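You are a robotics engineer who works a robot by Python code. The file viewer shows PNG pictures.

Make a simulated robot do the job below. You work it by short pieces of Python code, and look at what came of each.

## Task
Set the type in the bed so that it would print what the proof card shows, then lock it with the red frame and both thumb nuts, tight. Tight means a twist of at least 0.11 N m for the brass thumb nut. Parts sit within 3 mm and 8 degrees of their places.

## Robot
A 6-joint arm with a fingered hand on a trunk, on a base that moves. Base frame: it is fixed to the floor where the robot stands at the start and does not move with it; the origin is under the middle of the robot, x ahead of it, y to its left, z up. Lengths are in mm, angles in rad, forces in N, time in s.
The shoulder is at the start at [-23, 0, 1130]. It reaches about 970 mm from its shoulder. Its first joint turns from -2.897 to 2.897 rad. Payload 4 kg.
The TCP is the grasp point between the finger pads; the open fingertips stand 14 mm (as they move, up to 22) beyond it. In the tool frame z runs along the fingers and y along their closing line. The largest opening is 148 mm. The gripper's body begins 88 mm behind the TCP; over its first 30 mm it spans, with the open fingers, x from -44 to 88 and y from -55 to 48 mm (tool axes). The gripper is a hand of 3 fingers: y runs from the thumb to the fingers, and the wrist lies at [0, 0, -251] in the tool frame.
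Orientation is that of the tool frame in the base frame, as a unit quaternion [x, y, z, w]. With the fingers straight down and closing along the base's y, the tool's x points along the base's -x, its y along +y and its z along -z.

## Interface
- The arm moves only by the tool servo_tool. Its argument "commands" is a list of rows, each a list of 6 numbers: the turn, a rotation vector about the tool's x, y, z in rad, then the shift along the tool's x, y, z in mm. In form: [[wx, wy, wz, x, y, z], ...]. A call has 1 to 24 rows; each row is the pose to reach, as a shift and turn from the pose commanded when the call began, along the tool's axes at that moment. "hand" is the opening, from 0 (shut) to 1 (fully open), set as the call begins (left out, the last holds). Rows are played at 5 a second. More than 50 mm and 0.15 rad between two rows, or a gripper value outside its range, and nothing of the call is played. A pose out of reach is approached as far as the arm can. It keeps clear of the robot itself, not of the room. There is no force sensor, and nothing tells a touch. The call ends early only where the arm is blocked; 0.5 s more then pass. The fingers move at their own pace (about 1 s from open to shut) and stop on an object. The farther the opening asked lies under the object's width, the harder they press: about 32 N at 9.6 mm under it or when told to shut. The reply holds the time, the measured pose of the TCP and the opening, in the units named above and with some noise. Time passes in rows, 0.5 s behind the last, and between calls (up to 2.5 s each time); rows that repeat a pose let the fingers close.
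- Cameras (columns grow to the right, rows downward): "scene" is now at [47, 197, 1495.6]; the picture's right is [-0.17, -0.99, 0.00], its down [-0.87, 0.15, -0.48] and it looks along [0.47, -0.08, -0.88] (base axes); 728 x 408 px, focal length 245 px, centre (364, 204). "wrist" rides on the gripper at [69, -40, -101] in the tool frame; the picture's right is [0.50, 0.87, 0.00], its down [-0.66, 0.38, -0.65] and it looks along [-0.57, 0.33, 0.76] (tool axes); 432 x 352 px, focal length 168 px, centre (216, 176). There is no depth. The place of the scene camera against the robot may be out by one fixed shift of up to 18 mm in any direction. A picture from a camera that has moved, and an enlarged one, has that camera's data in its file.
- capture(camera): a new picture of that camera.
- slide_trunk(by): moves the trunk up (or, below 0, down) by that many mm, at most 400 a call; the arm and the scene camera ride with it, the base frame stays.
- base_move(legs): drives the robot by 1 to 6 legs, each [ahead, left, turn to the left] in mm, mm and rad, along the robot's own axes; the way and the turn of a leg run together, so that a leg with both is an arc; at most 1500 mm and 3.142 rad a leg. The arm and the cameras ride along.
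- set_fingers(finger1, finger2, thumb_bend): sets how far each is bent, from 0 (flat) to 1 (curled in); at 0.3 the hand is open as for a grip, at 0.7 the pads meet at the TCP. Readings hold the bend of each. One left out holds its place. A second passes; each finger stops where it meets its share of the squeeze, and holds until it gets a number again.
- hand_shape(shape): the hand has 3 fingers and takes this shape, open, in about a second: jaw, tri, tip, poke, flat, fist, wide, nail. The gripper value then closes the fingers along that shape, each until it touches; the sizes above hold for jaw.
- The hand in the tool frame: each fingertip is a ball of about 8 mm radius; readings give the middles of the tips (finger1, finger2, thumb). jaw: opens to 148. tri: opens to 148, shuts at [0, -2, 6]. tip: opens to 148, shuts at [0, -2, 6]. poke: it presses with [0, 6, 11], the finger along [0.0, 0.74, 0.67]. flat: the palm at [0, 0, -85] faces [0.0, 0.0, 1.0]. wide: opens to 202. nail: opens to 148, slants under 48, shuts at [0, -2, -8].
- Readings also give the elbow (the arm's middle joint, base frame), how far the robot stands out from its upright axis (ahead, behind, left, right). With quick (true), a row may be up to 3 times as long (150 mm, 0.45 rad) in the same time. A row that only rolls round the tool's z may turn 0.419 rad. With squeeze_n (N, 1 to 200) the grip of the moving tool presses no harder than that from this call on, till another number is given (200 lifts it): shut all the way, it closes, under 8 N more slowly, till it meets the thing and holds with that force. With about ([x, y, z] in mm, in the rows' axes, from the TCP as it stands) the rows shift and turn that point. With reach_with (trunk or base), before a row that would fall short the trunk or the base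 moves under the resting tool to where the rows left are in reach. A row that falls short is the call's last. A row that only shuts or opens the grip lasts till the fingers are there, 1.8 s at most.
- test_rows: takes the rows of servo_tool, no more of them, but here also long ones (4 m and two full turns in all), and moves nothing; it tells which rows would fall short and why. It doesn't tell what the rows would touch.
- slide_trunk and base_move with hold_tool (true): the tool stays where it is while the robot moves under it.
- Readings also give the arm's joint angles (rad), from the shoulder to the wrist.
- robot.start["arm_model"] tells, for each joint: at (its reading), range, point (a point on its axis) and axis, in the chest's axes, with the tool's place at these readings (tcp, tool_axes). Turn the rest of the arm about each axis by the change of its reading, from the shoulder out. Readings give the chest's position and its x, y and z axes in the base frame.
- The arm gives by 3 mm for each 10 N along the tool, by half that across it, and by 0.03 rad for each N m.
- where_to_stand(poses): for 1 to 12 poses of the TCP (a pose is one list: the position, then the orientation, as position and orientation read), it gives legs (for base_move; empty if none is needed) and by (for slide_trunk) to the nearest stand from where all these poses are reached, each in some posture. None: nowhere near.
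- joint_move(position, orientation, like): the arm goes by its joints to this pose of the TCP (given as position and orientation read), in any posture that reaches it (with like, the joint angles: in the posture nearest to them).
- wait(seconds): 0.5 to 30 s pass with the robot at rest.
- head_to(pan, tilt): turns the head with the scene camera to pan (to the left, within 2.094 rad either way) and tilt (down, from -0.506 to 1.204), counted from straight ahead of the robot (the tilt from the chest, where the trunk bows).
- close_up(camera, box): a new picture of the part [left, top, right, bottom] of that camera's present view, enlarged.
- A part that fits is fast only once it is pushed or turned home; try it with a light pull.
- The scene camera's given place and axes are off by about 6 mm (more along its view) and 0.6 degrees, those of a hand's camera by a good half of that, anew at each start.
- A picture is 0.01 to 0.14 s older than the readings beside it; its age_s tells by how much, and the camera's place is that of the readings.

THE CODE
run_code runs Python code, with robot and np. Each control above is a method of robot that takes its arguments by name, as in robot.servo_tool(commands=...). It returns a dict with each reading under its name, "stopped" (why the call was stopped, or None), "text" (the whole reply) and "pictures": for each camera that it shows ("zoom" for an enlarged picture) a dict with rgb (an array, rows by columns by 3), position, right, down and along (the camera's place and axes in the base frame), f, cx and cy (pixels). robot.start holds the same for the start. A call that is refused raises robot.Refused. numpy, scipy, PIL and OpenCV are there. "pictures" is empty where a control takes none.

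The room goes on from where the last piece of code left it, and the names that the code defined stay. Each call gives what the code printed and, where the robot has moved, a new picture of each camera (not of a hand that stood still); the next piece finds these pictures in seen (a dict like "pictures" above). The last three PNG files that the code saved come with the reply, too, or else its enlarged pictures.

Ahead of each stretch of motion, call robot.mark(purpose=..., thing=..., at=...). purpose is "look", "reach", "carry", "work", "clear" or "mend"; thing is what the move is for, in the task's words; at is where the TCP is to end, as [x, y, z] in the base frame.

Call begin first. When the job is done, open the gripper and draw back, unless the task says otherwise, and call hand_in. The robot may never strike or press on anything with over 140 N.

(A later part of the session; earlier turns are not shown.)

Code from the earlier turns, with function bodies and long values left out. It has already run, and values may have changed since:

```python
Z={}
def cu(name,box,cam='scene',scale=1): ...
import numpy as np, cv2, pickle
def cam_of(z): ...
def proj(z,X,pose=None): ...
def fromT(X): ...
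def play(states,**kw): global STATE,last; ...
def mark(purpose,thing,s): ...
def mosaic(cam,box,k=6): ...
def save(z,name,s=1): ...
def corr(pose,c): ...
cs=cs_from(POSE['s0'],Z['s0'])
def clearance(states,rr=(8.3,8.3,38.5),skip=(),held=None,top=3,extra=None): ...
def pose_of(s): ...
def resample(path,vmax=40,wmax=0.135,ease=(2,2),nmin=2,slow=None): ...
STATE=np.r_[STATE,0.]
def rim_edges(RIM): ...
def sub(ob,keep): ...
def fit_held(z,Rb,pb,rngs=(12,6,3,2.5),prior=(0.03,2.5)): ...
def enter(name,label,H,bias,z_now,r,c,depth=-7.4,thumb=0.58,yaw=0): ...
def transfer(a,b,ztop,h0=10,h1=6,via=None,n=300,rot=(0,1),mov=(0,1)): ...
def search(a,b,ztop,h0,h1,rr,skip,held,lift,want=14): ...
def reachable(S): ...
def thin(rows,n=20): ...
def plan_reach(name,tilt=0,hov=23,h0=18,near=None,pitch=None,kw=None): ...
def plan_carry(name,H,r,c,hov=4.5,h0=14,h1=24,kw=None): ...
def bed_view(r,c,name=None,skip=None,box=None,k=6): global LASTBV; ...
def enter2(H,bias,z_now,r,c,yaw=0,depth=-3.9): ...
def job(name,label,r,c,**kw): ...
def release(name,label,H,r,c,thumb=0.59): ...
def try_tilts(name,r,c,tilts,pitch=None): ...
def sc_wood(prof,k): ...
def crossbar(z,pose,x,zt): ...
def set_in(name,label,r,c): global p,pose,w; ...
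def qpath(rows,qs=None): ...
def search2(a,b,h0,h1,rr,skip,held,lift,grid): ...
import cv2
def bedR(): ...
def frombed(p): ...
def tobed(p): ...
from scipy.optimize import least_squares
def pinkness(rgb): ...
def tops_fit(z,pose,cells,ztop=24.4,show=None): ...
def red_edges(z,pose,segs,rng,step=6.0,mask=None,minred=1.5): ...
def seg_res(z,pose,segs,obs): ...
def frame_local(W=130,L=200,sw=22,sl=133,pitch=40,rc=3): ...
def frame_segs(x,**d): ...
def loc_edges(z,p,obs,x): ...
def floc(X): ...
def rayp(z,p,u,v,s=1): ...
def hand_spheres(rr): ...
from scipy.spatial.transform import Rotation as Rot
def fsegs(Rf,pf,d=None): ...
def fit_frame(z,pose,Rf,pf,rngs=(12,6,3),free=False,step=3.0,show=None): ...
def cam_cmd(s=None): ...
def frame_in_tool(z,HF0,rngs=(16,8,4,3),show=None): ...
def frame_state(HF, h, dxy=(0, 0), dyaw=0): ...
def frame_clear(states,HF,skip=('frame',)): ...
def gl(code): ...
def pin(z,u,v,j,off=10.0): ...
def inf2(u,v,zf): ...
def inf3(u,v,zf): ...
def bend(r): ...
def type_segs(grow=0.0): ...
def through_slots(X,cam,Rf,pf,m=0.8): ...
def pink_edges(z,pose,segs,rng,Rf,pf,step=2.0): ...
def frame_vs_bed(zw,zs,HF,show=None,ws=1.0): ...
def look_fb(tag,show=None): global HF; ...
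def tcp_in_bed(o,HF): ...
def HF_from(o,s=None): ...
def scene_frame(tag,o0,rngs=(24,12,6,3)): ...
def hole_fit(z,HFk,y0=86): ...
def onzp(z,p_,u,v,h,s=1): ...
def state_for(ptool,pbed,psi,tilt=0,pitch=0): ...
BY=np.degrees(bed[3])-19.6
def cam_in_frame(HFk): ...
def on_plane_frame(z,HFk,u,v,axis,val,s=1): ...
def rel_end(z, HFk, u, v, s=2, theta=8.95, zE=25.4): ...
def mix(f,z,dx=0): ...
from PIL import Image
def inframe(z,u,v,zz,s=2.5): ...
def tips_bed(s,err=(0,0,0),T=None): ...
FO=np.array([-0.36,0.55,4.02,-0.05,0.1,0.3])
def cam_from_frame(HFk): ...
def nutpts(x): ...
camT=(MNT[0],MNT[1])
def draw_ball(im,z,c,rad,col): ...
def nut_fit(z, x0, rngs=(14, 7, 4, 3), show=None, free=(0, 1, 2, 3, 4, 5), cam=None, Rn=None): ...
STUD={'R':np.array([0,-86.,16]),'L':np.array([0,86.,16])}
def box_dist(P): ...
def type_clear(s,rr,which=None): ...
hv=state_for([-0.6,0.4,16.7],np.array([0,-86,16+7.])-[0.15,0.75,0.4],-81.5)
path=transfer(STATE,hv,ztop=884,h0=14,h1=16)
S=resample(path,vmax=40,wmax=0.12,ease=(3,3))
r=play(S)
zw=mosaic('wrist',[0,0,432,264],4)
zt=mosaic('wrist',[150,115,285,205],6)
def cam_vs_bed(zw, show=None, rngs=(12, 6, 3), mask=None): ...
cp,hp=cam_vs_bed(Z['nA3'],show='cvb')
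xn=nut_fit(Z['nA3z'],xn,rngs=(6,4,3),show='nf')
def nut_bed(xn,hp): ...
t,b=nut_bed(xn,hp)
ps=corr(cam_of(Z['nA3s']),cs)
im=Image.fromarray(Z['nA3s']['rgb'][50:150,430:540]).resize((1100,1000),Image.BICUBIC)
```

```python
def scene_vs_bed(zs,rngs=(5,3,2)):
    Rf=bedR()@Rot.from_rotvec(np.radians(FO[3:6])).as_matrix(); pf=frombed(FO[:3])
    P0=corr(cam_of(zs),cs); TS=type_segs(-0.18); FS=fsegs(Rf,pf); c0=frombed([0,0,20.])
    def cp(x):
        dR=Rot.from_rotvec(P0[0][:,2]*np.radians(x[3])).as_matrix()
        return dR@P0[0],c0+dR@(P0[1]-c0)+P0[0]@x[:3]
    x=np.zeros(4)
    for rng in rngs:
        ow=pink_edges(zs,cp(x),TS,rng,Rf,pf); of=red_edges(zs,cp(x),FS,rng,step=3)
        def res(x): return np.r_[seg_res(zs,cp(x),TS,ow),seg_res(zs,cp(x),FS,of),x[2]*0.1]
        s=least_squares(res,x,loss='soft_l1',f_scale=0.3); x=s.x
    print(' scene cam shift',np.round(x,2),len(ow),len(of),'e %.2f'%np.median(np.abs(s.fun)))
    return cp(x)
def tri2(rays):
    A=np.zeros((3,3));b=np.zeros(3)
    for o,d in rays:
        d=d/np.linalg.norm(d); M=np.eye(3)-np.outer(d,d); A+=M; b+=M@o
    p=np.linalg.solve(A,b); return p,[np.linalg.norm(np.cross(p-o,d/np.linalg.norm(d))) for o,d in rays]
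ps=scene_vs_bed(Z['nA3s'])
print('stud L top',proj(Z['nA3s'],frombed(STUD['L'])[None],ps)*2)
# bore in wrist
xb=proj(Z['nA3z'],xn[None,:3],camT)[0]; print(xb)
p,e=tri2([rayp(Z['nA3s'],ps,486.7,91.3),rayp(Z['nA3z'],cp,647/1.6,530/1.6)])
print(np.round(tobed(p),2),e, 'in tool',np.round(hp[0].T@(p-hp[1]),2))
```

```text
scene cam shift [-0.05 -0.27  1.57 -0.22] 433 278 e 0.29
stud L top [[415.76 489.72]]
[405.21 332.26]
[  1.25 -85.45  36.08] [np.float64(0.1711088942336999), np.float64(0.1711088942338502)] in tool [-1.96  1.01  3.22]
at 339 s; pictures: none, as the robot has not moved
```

```python
ax=Rot.from_rotvec(np.radians([xn[3],xn[4],0])).as_matrix()@np.array([0,0,1.])
PN=np.array([-1.93,1.1,3.22])+12.2*ax
Rc,pc=pose_of(STATE)
ERR=tobed(hp[1]+hp[0]@PN)-tobed(pc+Rc@PN); print(PN,ERR)
S=[state_for(PN,np.array([0,-86,zb])-ERR,-81.0) for zb in (20.5,17.5,15.5,14,13)]
mark('carry','brass thumb nut',S[-1])
r=play(S)
print(r['position'],fromT(STATE[:3]),r['fingertips'],r['finger_gap'])
def look_nut(tag,x0=None,show=None,scene=True):
    global xn,cp,hp
    zw=mosaic('wrist',[100,40,400,264],4); Z[tag]=zw
    zt=mosaic('wrist',[180,135,252,194],6); Z[tag+'z']=zt; save(zt,tag+'z',2)
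    cp,hp=cam_vs_bed(zw)
    xn=nut_fit(zt,xn if x0 is None else x0,rngs=(10,6,4,3),show=show)
    if scene: cu(tag+'s',[362,158,442,226],'scene',2)
    return nut_bed(xn,hp)
t,b=look_nut('nA4')
```

```text
[-2.    0.8  15.42] [ 0.08  0.48 -0.  ]
[456.2, -59.0, 848.5] [456.02 -58.6  848.06] [[14.4, 6.8, 5.6], [-15.6, 8.8, 5.4], [-0.3, -14.7, 4.9]] 17.7
 hand err (bed) [0.33 0.51 0.39] rot [0.03 0.29 0.33] 297 172 e 0.31 0.10
 nut [-1.72  1.22  2.8   1.7   0.89 12.49] n 38 e 0.31
nA4s 6.00 times; it has an f, cx and cy of its own 1472.5 136.0 276.0
 nut top [ -0.11 -85.59  25.99] bottom [ -0.3  -85.97  13.8 ]
at 341 s; pictures: scene, wrist, nA4z.png, nA4s.png
```

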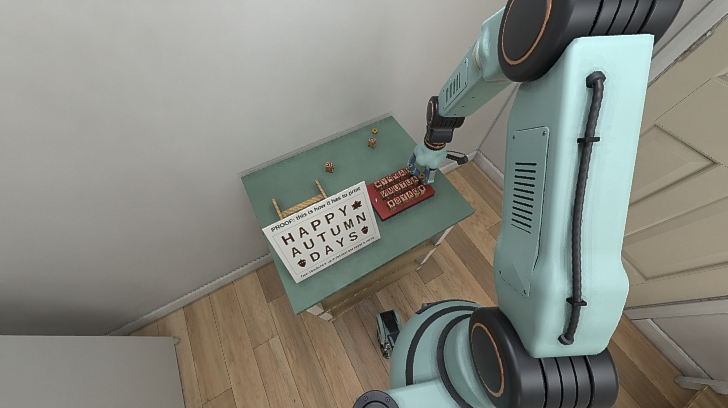

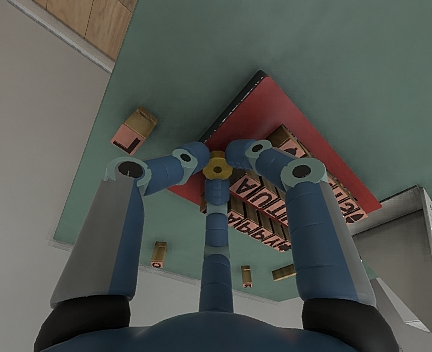

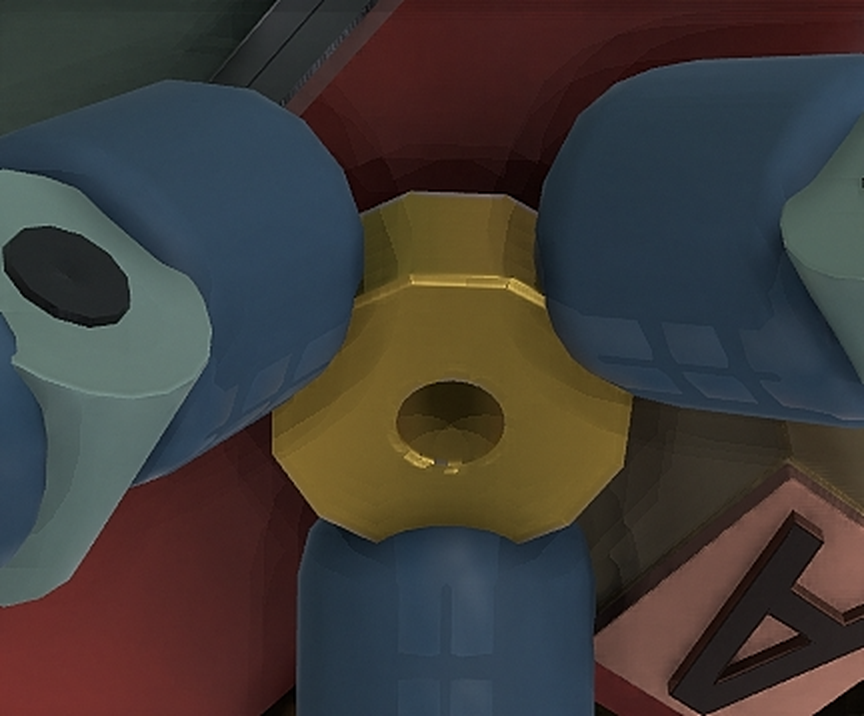

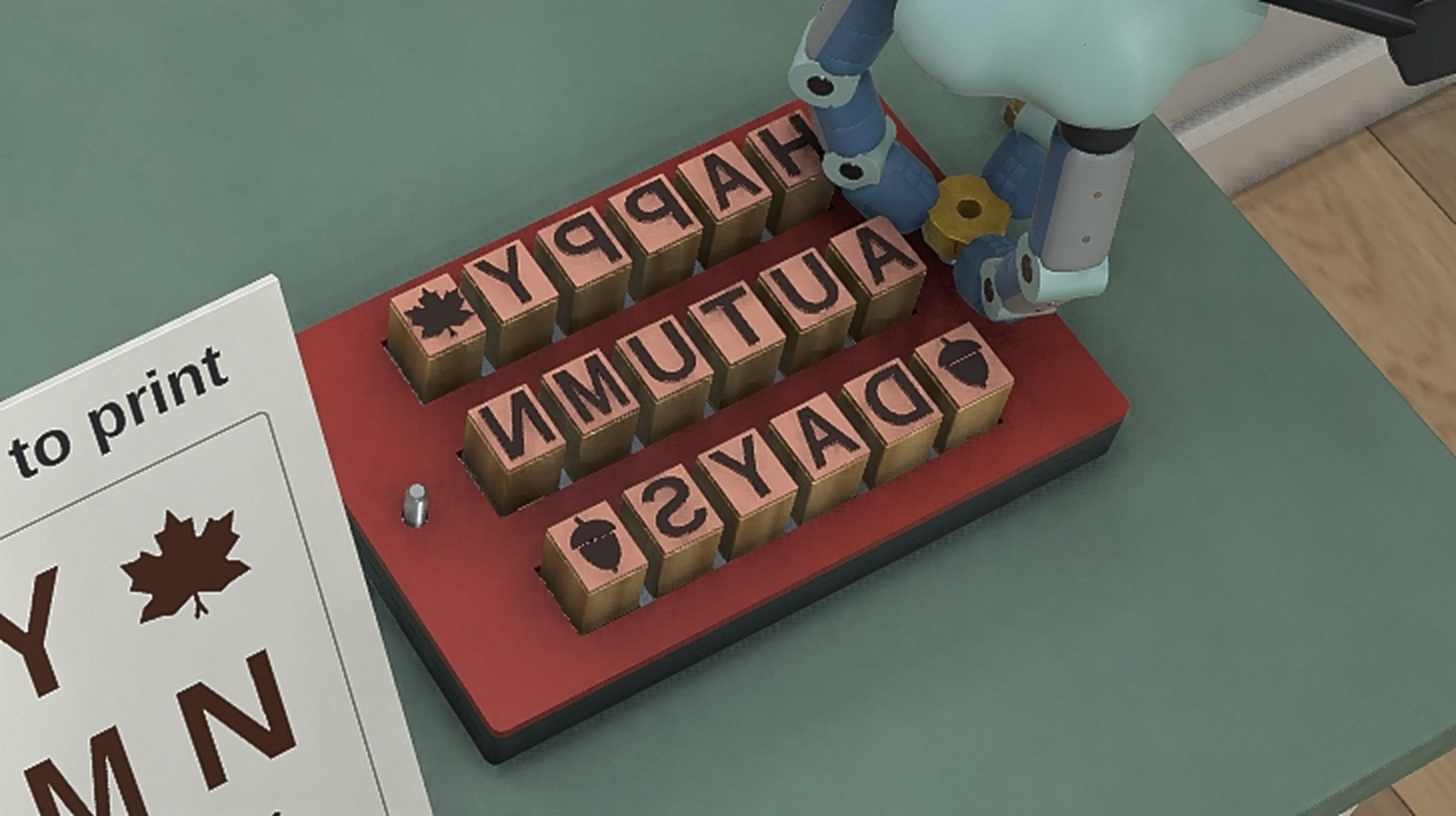

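```python
S=[state_for(PN,np.array([0,-86,zb])-ERR,psi) for zb,psi in ((12,-83),(11,-87),(10.2,-91))]
mark('work','brass thumb nut',S[-1])
r=play(S)
print(r['position'],fromT(STATE[:3]),r['fingertips'],r['finger_gap'])
t,b=look_nut('nA5',show='nf')
```

```text
[455.6, -58.9, 845.9] [455.75 -58.33 845.26] [[13.4, 8.2, 5.1], [-15.8, 8.6, 5.0], [-0.3, -14.7, 4.9]] 17.5
 hand err (bed) [-0.07  0.64  0.08] rot [0.1  0.27 0.25] 301 133 e 0.32 0.14
 nut [-1.55  0.8   2.29  0.53  0.56 10.37] n 42 e 0.28
nA5s 6.00 times; it has an f, cx and cy of its own 1472.5 136.0 276.0
 nut top [ -0.62 -85.82  23.4 ] bottom [ -0.8  -85.91  11.2 ]
at 342 s; pictures: scene, wrist, nA5z.png, nf.png, nA5s.png
```

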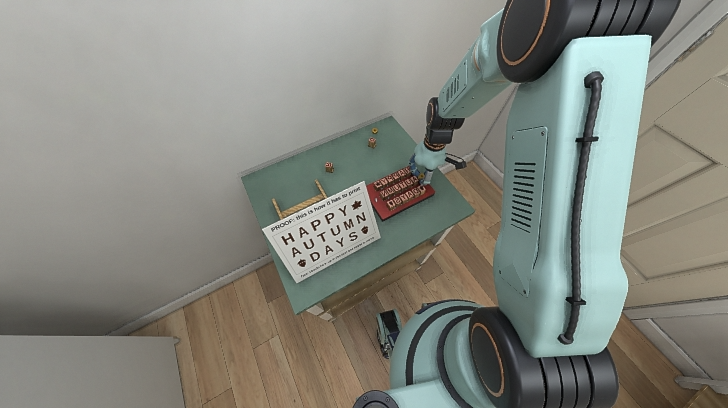

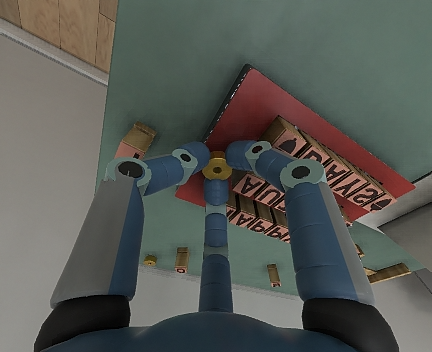

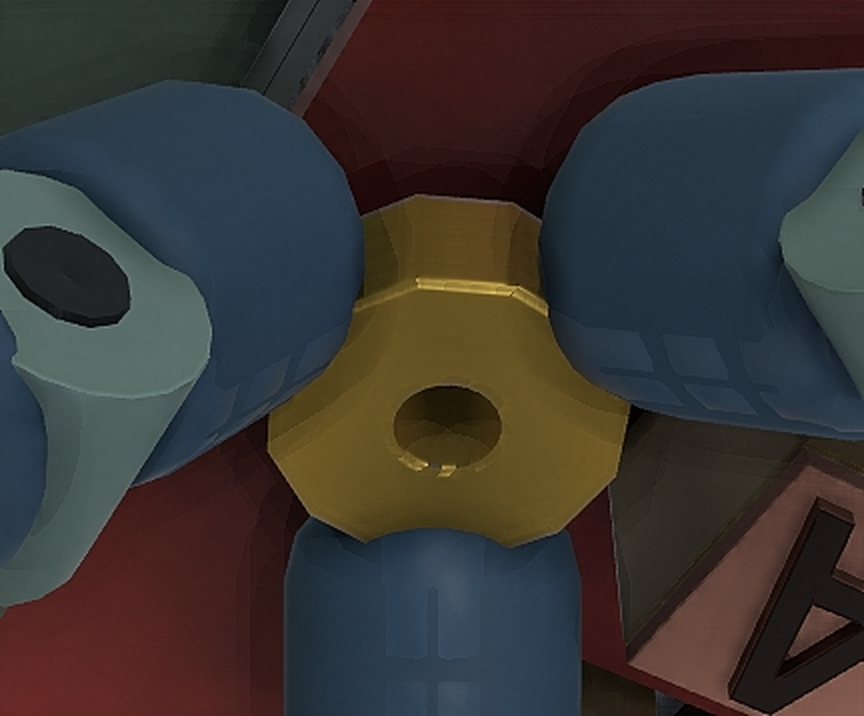

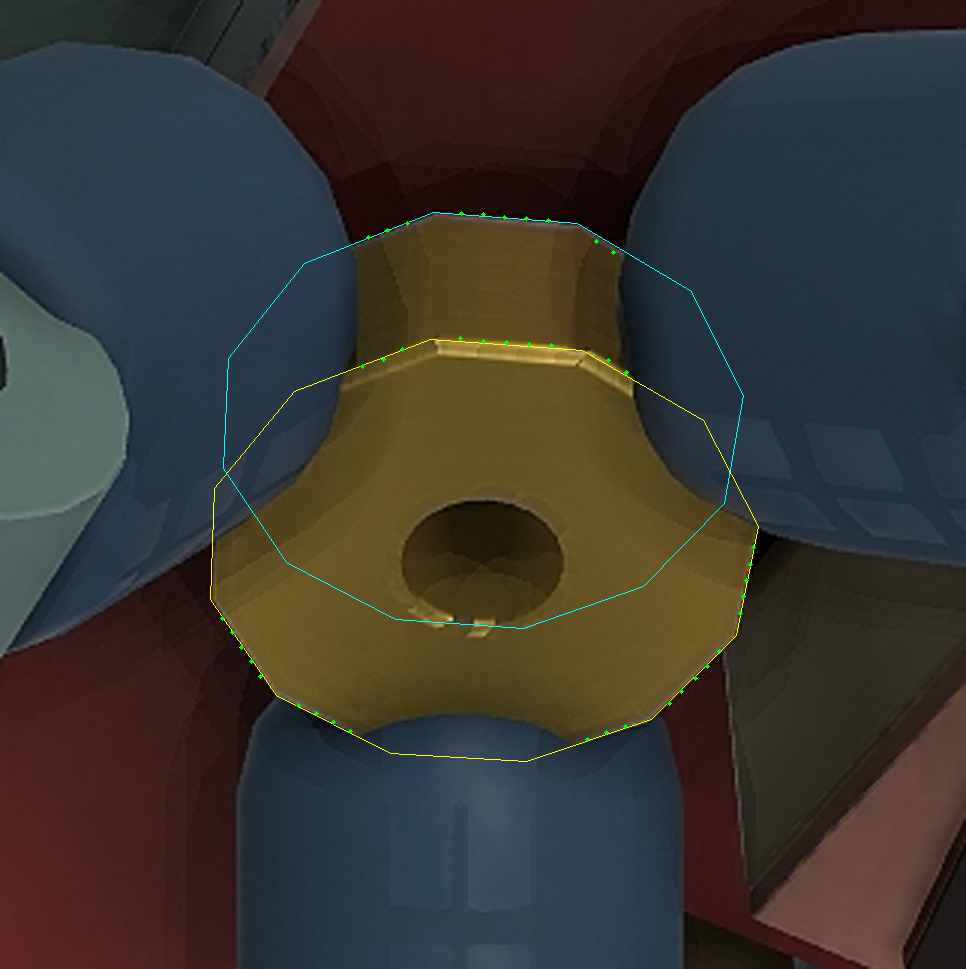

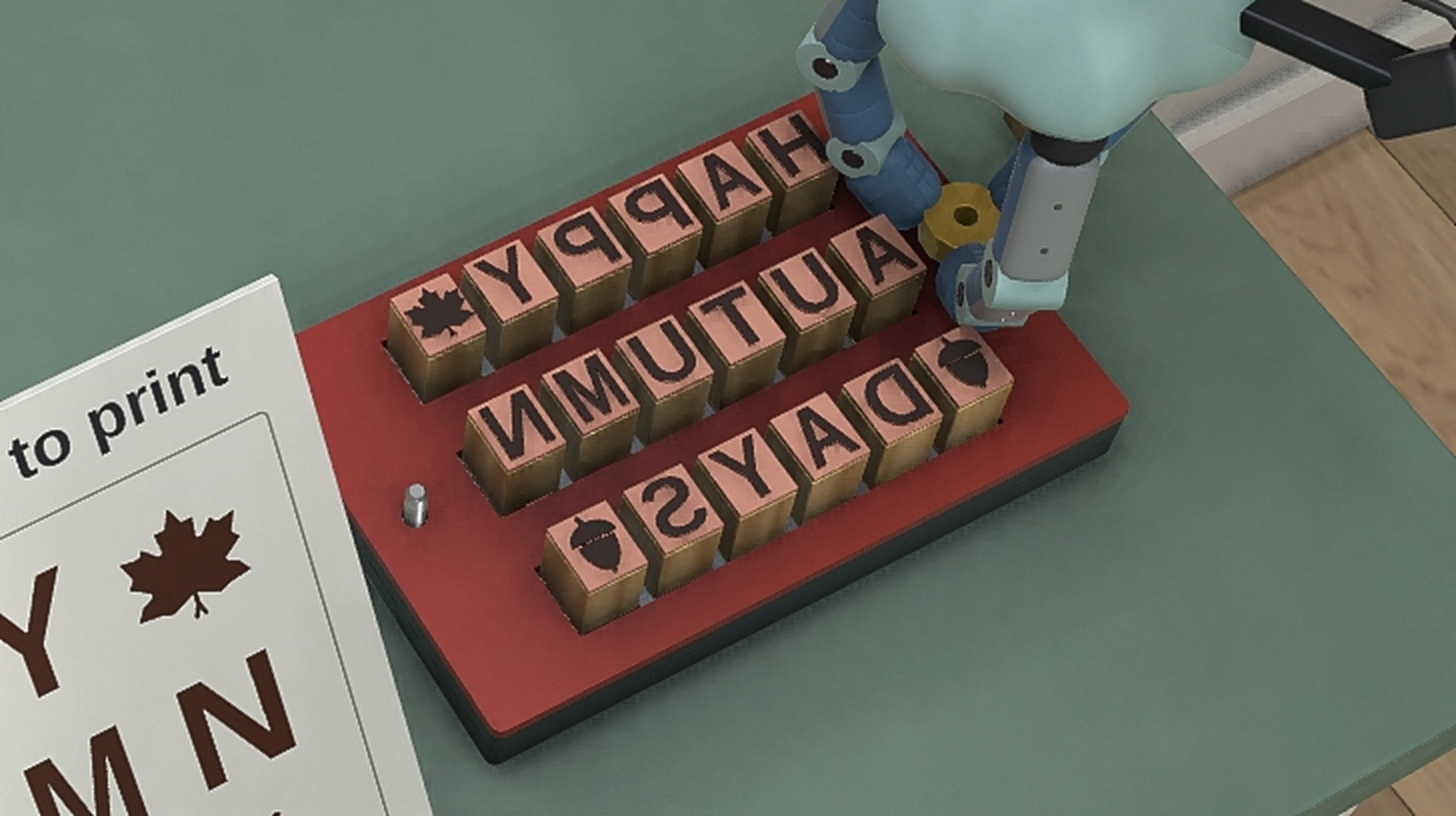

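```python
PN=np.array([-1.6,0.8,15.42]); ERR=np.array([0,0.55,0])
S=[state_for(PN,np.array([0,-86,zb])-ERR,psi) for zb,psi in ((9.0,-93),(7.7,-96))]
mark('work','brass thumb nut',S[-1])
r=play(S)
print(r['position'],fromT(STATE[:3]),r['fingertips'],r['finger_gap'])
t,b=look_nut('nA6')
```

```text
[455.8, -60.1, 844.3] [456.12 -58.13 842.76] [[12.1, 5.8, 5.3], [-13.8, 8.5, 5.6], [-0.4, -12.8, 4.9]] 17.0
 hand err (bed) [-0.37  0.26  0.91] rot [0.24 0.25 0.21] 275 131 e 0.37 0.20
 nut [-1.31  1.05  2.01  0.4  -0.29 10.93] n 32 e 0.21
nA6s 6.00 times; it has an f, cx and cy of its own 1472.5 136.0 276.0
 nut top [ -0.64 -86.01  22.02] bottom [ -0.64 -86.05   9.82]
at 343 s; pictures: scene, wrist, nA6z.png, nA6s.png
```

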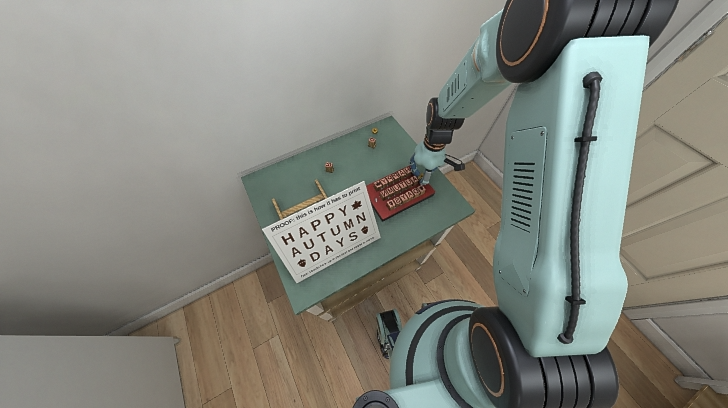

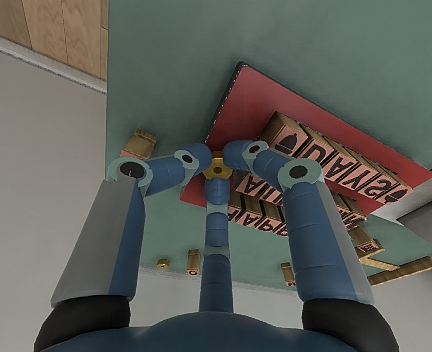

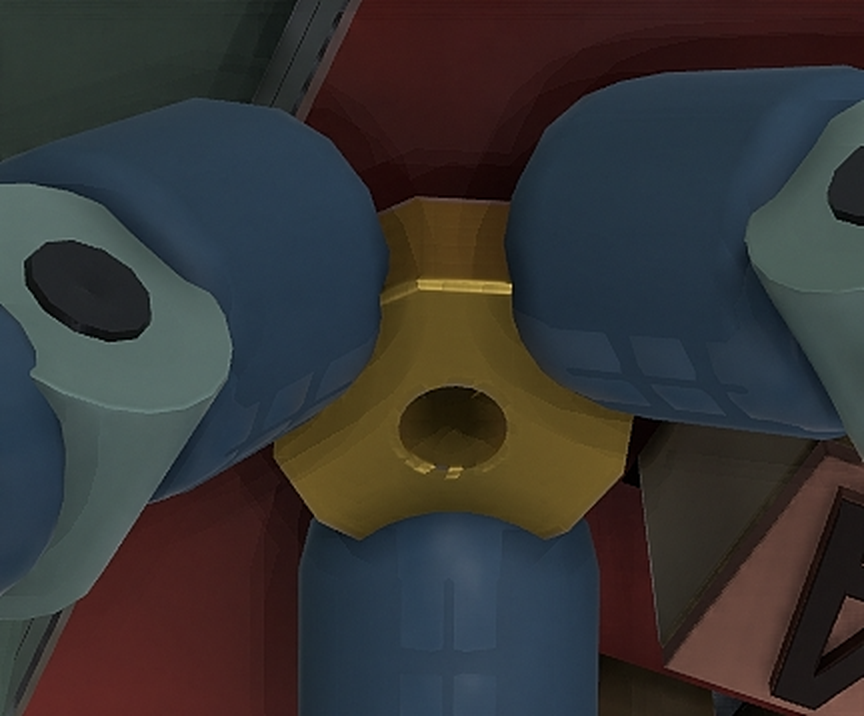

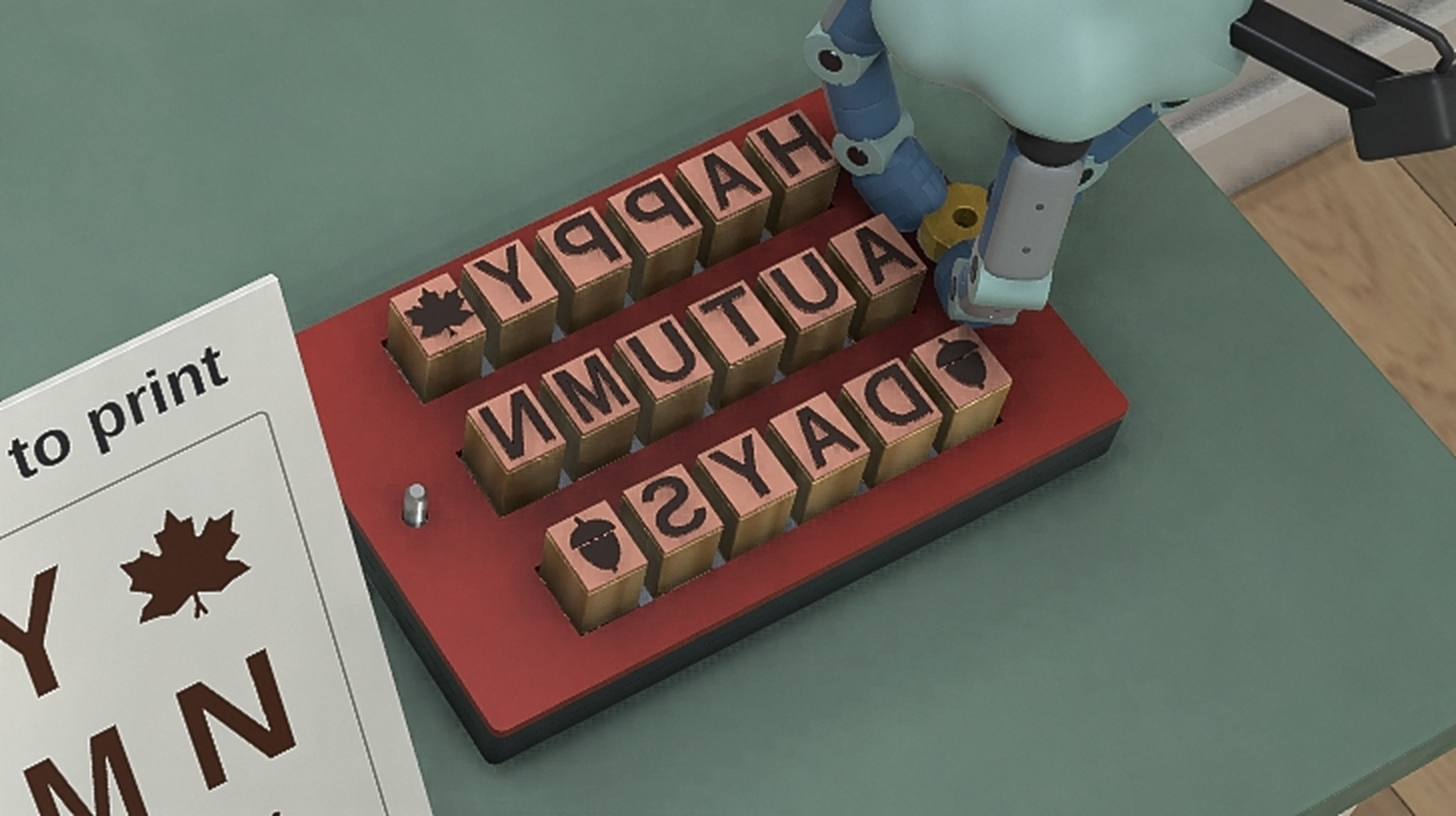

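```python
S=[state_for(PN,np.array([0,-86,zb])-ERR,psi) for zb,psi in ((9.3,-96.5),(10.8,-97))]
mark('work','brass thumb nut',S[-1])
r=play(S)
print(r['position'],fromT(STATE[:3]),r['fingertips'],r['finger_gap'])
t,b=look_nut('nA7',show='nf')
```

```text
[455.5, -58.7, 846.5] [456.1  -58.11 845.86] [[12.1, 5.8, 5.3], [-13.7, 8.0, 5.3], [-0.4, -12.8, 4.9]] 16.3
 hand err (bed) [-0.41  0.37  0.31] rot [0.26 0.3  0.41] 273 130 e 0.37 0.21
 nut [-1.23  0.87  1.95 -0.42  0.03 10.68] n 33 e 0.19
nA7s 6.00 times; it has an f, cx and cy of its own 1472.5 136.0 276.0
 nut top [ -0.78 -86.05  24.58] bottom [ -0.84 -85.91  12.38]
at 343 s; pictures: scene, wrist, nA7z.png, nf.png, nA7s.png
```

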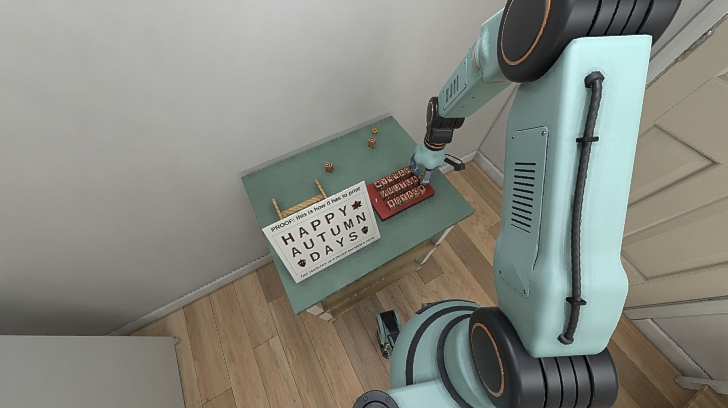

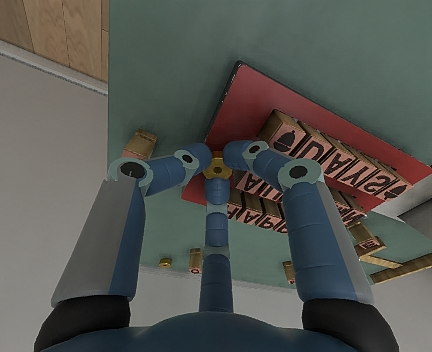

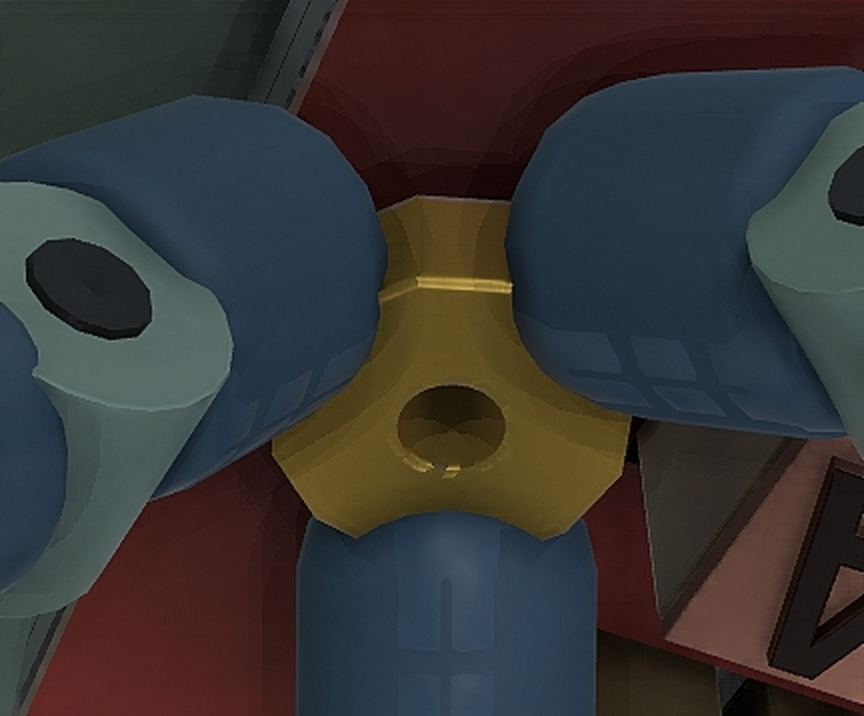

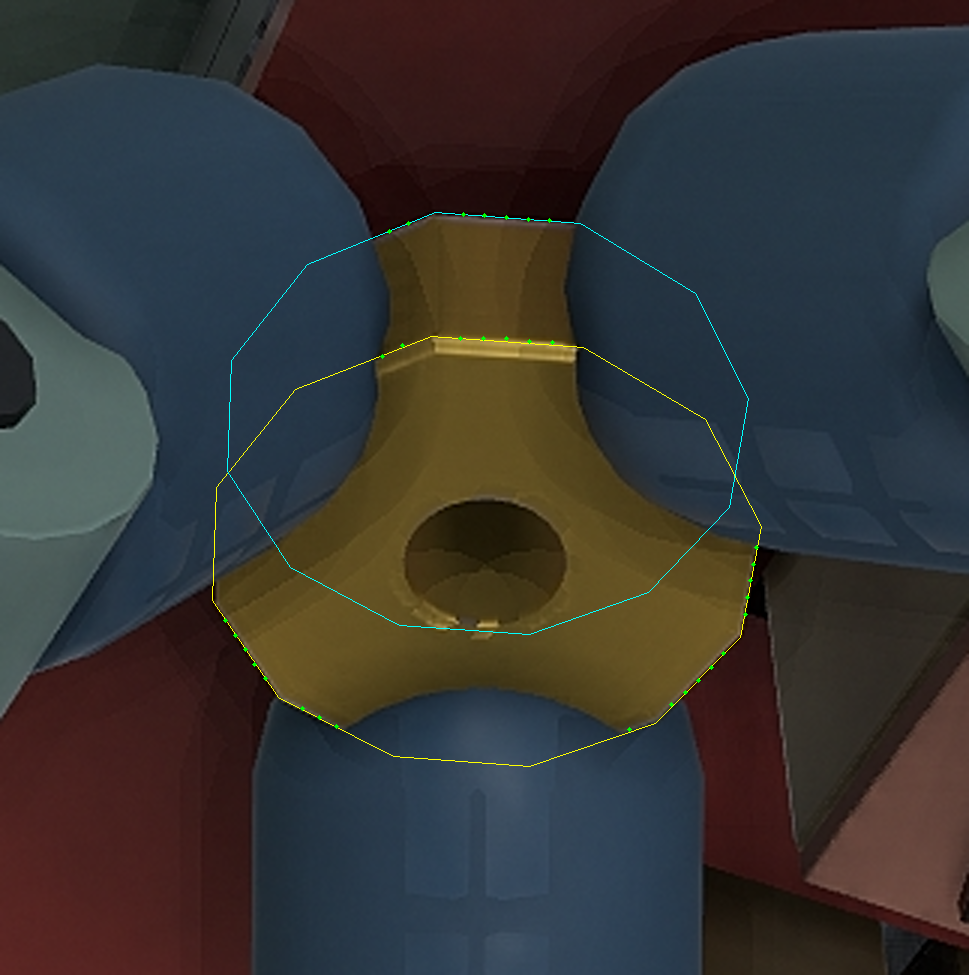

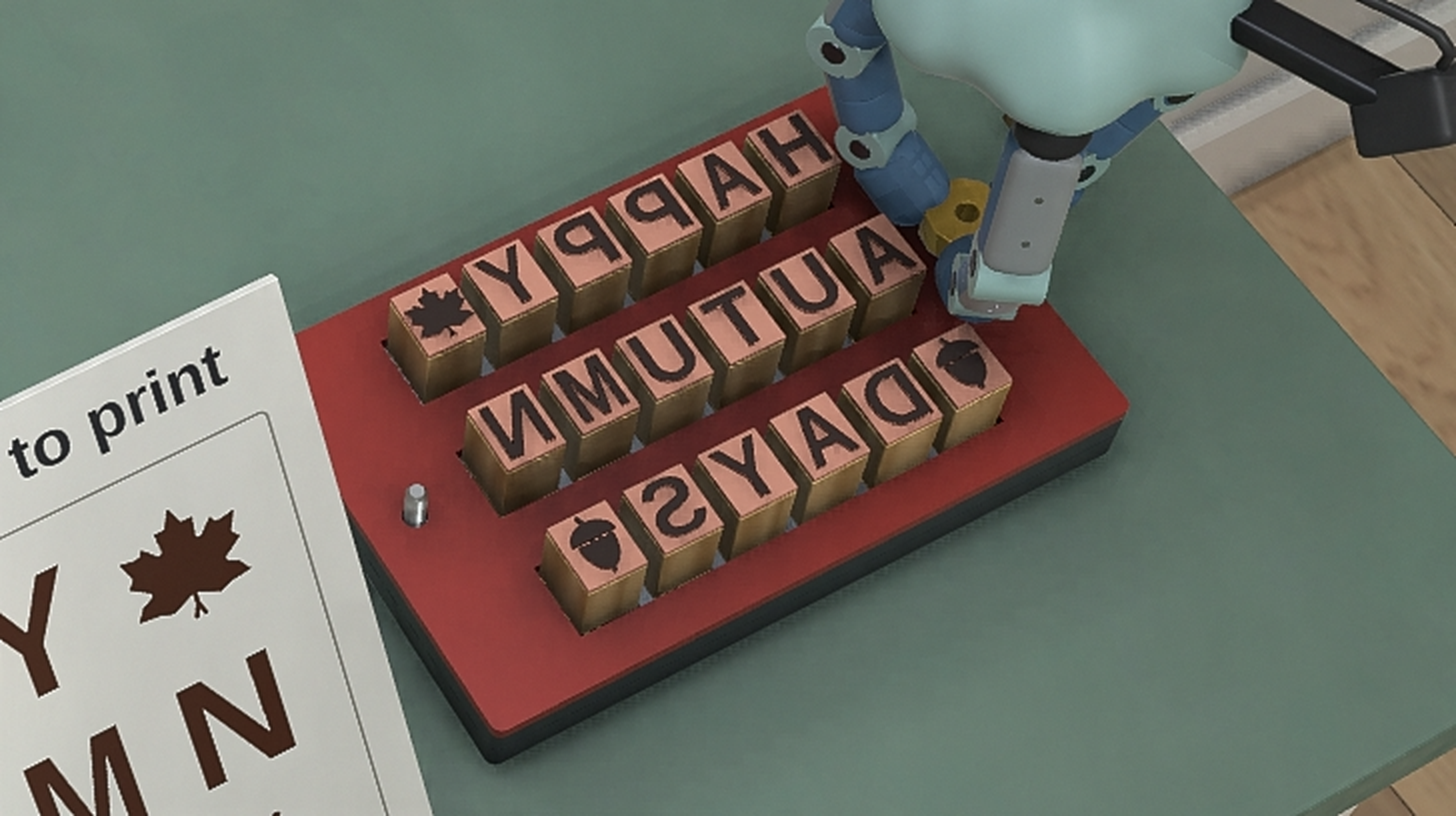

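```python
S=[state_for(PN,np.array([0,-86,zb])-ERR-[0,0.6,0],psi) for zb,psi in ((10.3,-93),(10.3,-90.5),(10.5,-90.5),(13,-90.5))]
mark('carry','brass thumb nut',S[-1])
r=play(S,hand=0.128)
print(r['position'],fromT(STATE[:3]),r['fingertips'],r['finger_gap'])
zw=mosaic('wrist',[100,40,400,264],4); Z['nA8']=zw
zt=mosaic('wrist',[180,130,252,189],6); Z['nA8z']=zt; save(zt,'nA8z',2)
cp,hp=cam_vs_bed(zw); zs=cu('nA8s',[362,158,442,226],'scene',2)
```

```text
[457.8, -59.4, 848.9] [456.44 -58.83 848.06] [[16.9, 10.0, 5.0], [-17.2, 9.8, 4.2], [0.1, -19.7, 4.5]] 27.5
 hand err (bed) [0.3  0.62 0.4 ] rot [0.01 0.11 0.05] 298 152 e 0.42 0.15
nA8s 6.00 times; it has an f, cx and cy of its own 1472.5 136.0 276.0
at 345 s; pictures: scene, wrist, nA8z.png, nA8s.png
```

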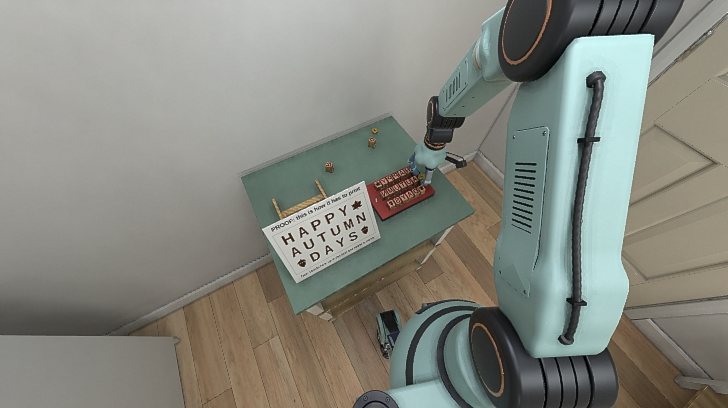

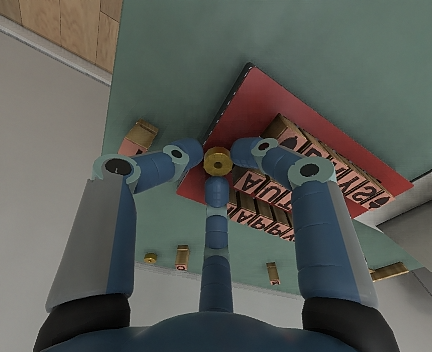

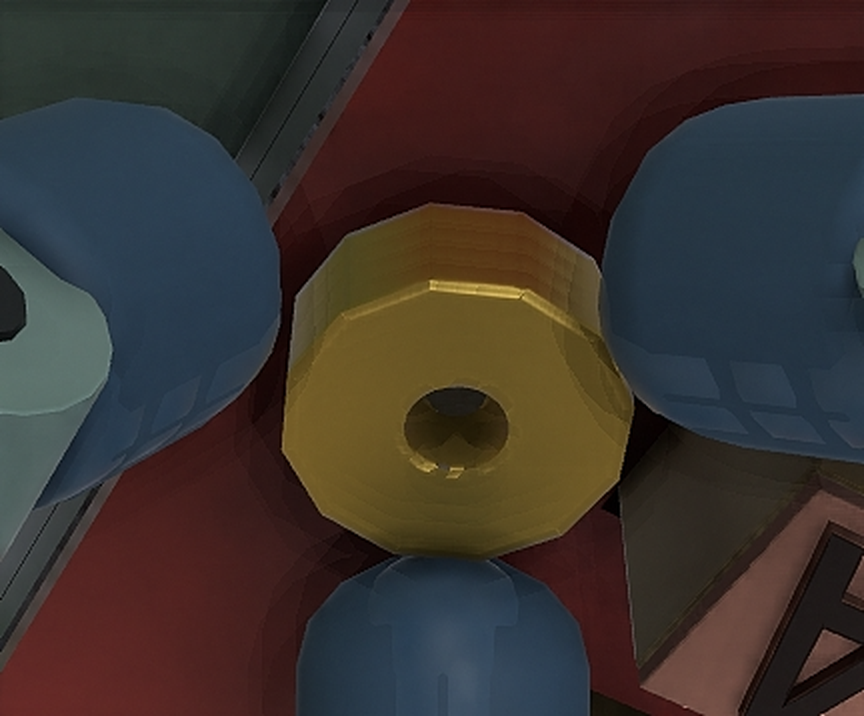

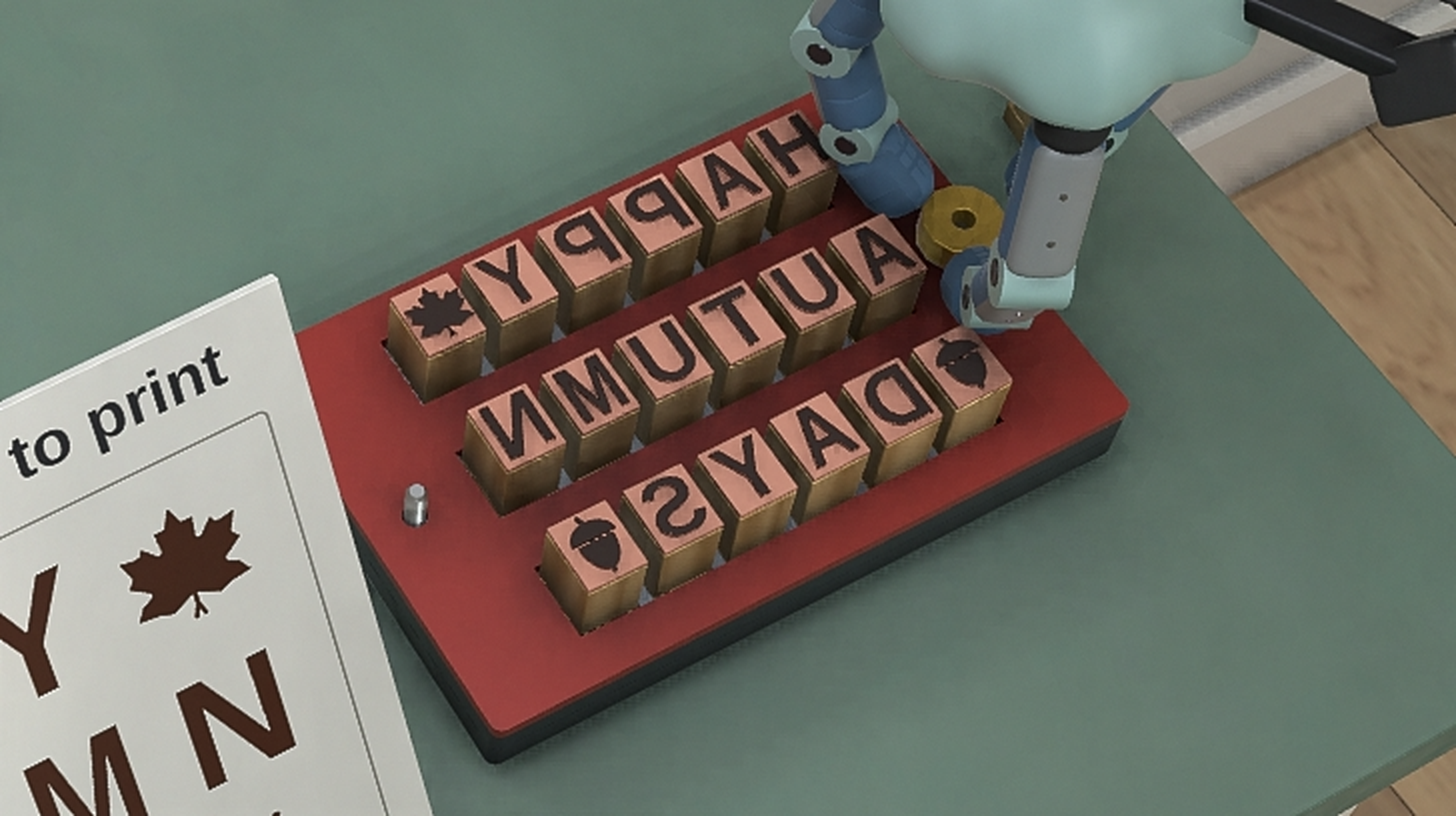

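```python
xn=nut_fit(Z['nA8z'],[-1.3,0.8,8,0,0,9],rngs=(14,8,4,3),show='nf')
t,b=nut_bed(xn,hp)
ps=scene_vs_bed(Z['nA8s'])
p,e=tri2([rayp(Z['nA8s'],ps,963.5,219.5,2),rayp(Z['nA8z'],cp,456.5,428,2)]); print(np.round(tobed(p),2),e)
```

```text
nut [-1.03  1.18  7.79  0.27  0.29  8.31] n 64 e 0.31
 nut top [ -0.29 -86.15  21.03] bottom [ -0.37 -86.2    8.83]
 scene cam shift [-0.08 -0.13  1.33 -0.19] 441 277 e 0.34
[  0.44 -85.81  19.8 ] [np.float64(0.09478614470510939), np.float64(0.09478614470510763)]
at 345 s; pictures: nf.png
```

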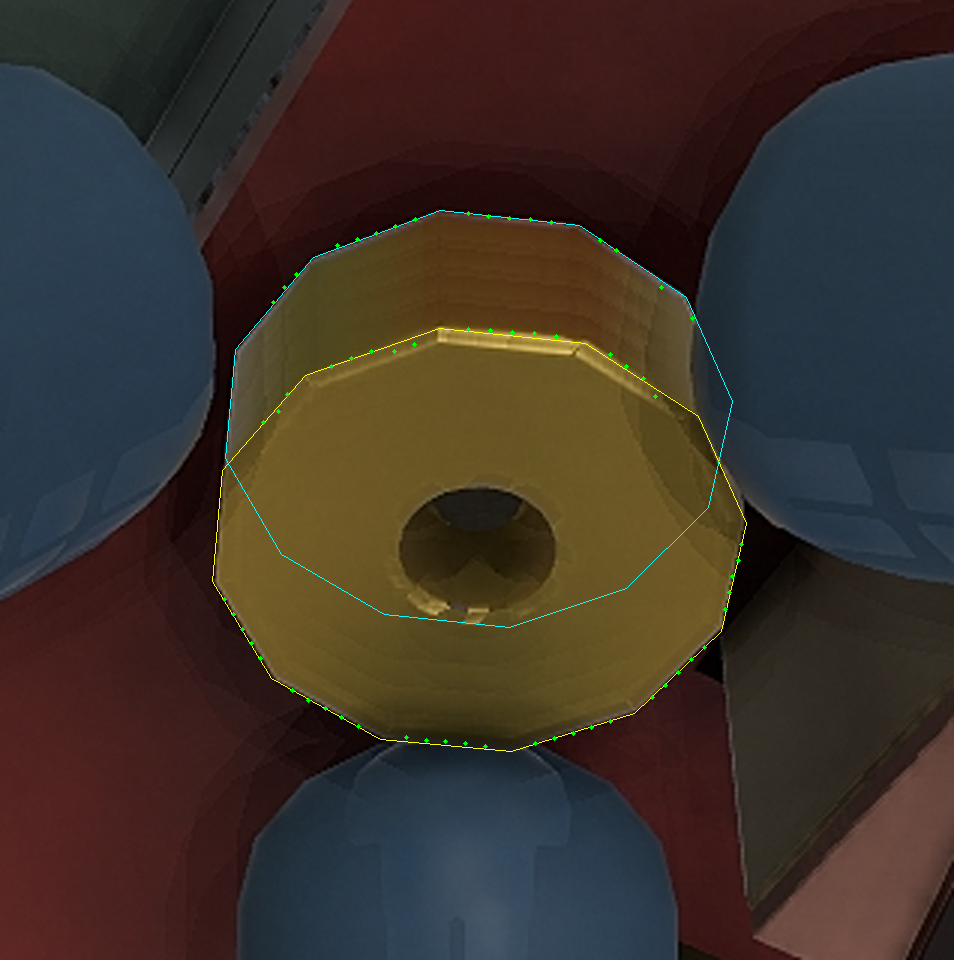

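```python
RT=75.; HT=(RT-8)/101.5; TIP=np.array([0,-RT,5.9])
E0=np.array([0.2,0.6,0.35])
def crank_state(ang,rho,ztop,press,psi=-90.5,pitch=-8.5,tilt=0,stud='R',tip=None,out=None):
    o=np.array([0,-1. if stud=='R' else 1,0]) if out is None else out
    p=np.r_[STUD[stud][:2]+rho*np.array([np.cos(np.radians(ang)),np.sin(np.radians(ang))]),ztop+8.5-press]-2*o
    return state_for(TIP if tip is None else tip,p-E0,psi,tilt,pitch)
s1=STATE+[0,0,20,0,0,0]
c0=crank_state(-90,7.5,20.5,3.0)
print(np.round(s1,1),np.round(c0,1),HT)
for zt_ in (20.5,16):
    print([np.round(type_clear(crank_state(a,8.2,zt_,2),(RT,RT,RT))[0],1) for a in (-90,0,90,180)])
pre=c0+[0,0,12,0,0,0]
print(pre, s1)
S2=[s1+(pre-s1)*f+[0,0,dz,0,0,0] for f,dz in ((0.12,2),(0.45,4),(0.8,3),(1,0))]+[c0+[0,0,5,0,0,0],c0+[0,0,2,0,0,0],c0]
for s,rr_ in zip(S2,(30,55,72,75,75,75,75)):
    print(np.round(s,1),np.round(type_clear(s,(rr_,)*3)[0],1),np.round(tips_bed(s,T=[[0,-rr_,5.9]]),1))
print(clearance(S2[2:],rr=(RT,)*3,skip=('nutA',),top=4))
```

```text
[ 410.3 -208.5  868.1  -90.5    0.     0. ] [ 412.3 -139.4  862.2  -90.5    0.    -8.5] 0.6600985221674877
[array([14.1, 13.8, 18.4]), array([ 9.9, 19.7, 10.3]), array([14.1, 13.8,  2.1]), array([20.1,  9.7, 10.3])]
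[array([10.9, 10.5, 18.4]), array([ 5.8, 17.2, 10.2]), array([10.9, 10.5,  2. ]), array([17.6,  5.5, 10.2])]
[ 412.26 -139.39  874.21  -90.5     0.     -8.5 ] [ 410.26 -208.53  868.06  -90.5     0.      0.  ]
[ 410.5 -200.2  870.8  -90.5    0.    -1. ] [10.8 11.2 39.2] [[  -1.4 -109.5   44.7]]
[ 411.2 -177.4  874.8  -90.5    0.    -3.8] [16.4 16.4 41.1] [[  -1.  -111.3   45.6]]
[ 411.9 -153.2  876.   -90.5    0.    -6.8] [22.7 22.3 32.4] [[  -0.5 -103.4   42. ]]
[ 412.3 -139.4  874.2  -90.5    0.    -8.5] [23.3 23.1 20.3] [[ -0.2 -92.1  37.6]]
[ 412.3 -139.4  867.2  -90.5    0.    -8.5] [17.3 17.  18.2] [[ -0.2 -92.1  30.6]]
[ 412.3 -139.4  864.2  -90.5    0.    -8.5] [14.9 14.6 17.8] [[ -0.2 -92.1  27.6]]
[ 412.3 -139.4  862.2  -90.5    0.    -8.5] [13.4 13.  17.7] [[ -0.2 -92.1  25.6]]
[(0.8, 'stud-1', 4, 14), (12.1, 'frame', 4, 14), (13.4, 'P2', 4, 7), (13.7, 'Y1', 4, 0)]
at 345 s; pictures: none, as the robot has not moved
```

```python
mark('reach','brass thumb nut',c0)
r=play([STATE+[0,0,9,0,0,0],s1])
r=play(S2,hand=HT)
print(r['position'],fromT(STATE[:3]),r['fingertips'],r['finger_gap'])
def look2(tag,st='R',box=None,nutz=None):
    global cp,hp
    zw=mosaic('wrist',[0,20,400,264],4); Z[tag]=zw
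    cp,hp=cam_vs_bed(zw)
    c=proj(zw,frombed(np.r_[STUD[st][:2],17])[None],cp)[0]
    u=(c[0]-zw['cx'])/zw['f']*168+216; v=(c[1]-zw['cy'])/zw['f']*168+176
    zt=mosaic('wrist',[u-35,v-28,u+35,v+28],6); Z[tag+'z']=zt; save(zt,tag+'z',2)
    zs=cu(tag+'s',[362,158,442,226],'scene',2)
    print(' tips',[np.round(tobed(hp[1]+hp[0]@np.array(t)),1).tolist() for t in last['fingertips']])
    return zt
zt=look2('cr0')
```

```text
[434.5, 6.6, 865.2] [435.13   6.98 862.21] [[64.2, 36.8, 5.7], [-65.2, 37.1, 5.2], [0.3, -76.0, 6.6]] 132.0
 hand err (bed) [-0.52  0.26  2.08] rot [-0.43  0.3   0.56] 477 181 e 0.41 0.17
cr0s 6.00 times; it has an f, cx and cy of its own 1472.5 136.0 276.0
 tips [[-65.3, 18.0, 44.5], [64.1, 19.6, 44.4], [-0.4, -92.9, 27.5]]
at 347 s; pictures: scene, wrist, cr0z.png, cr0s.png
```

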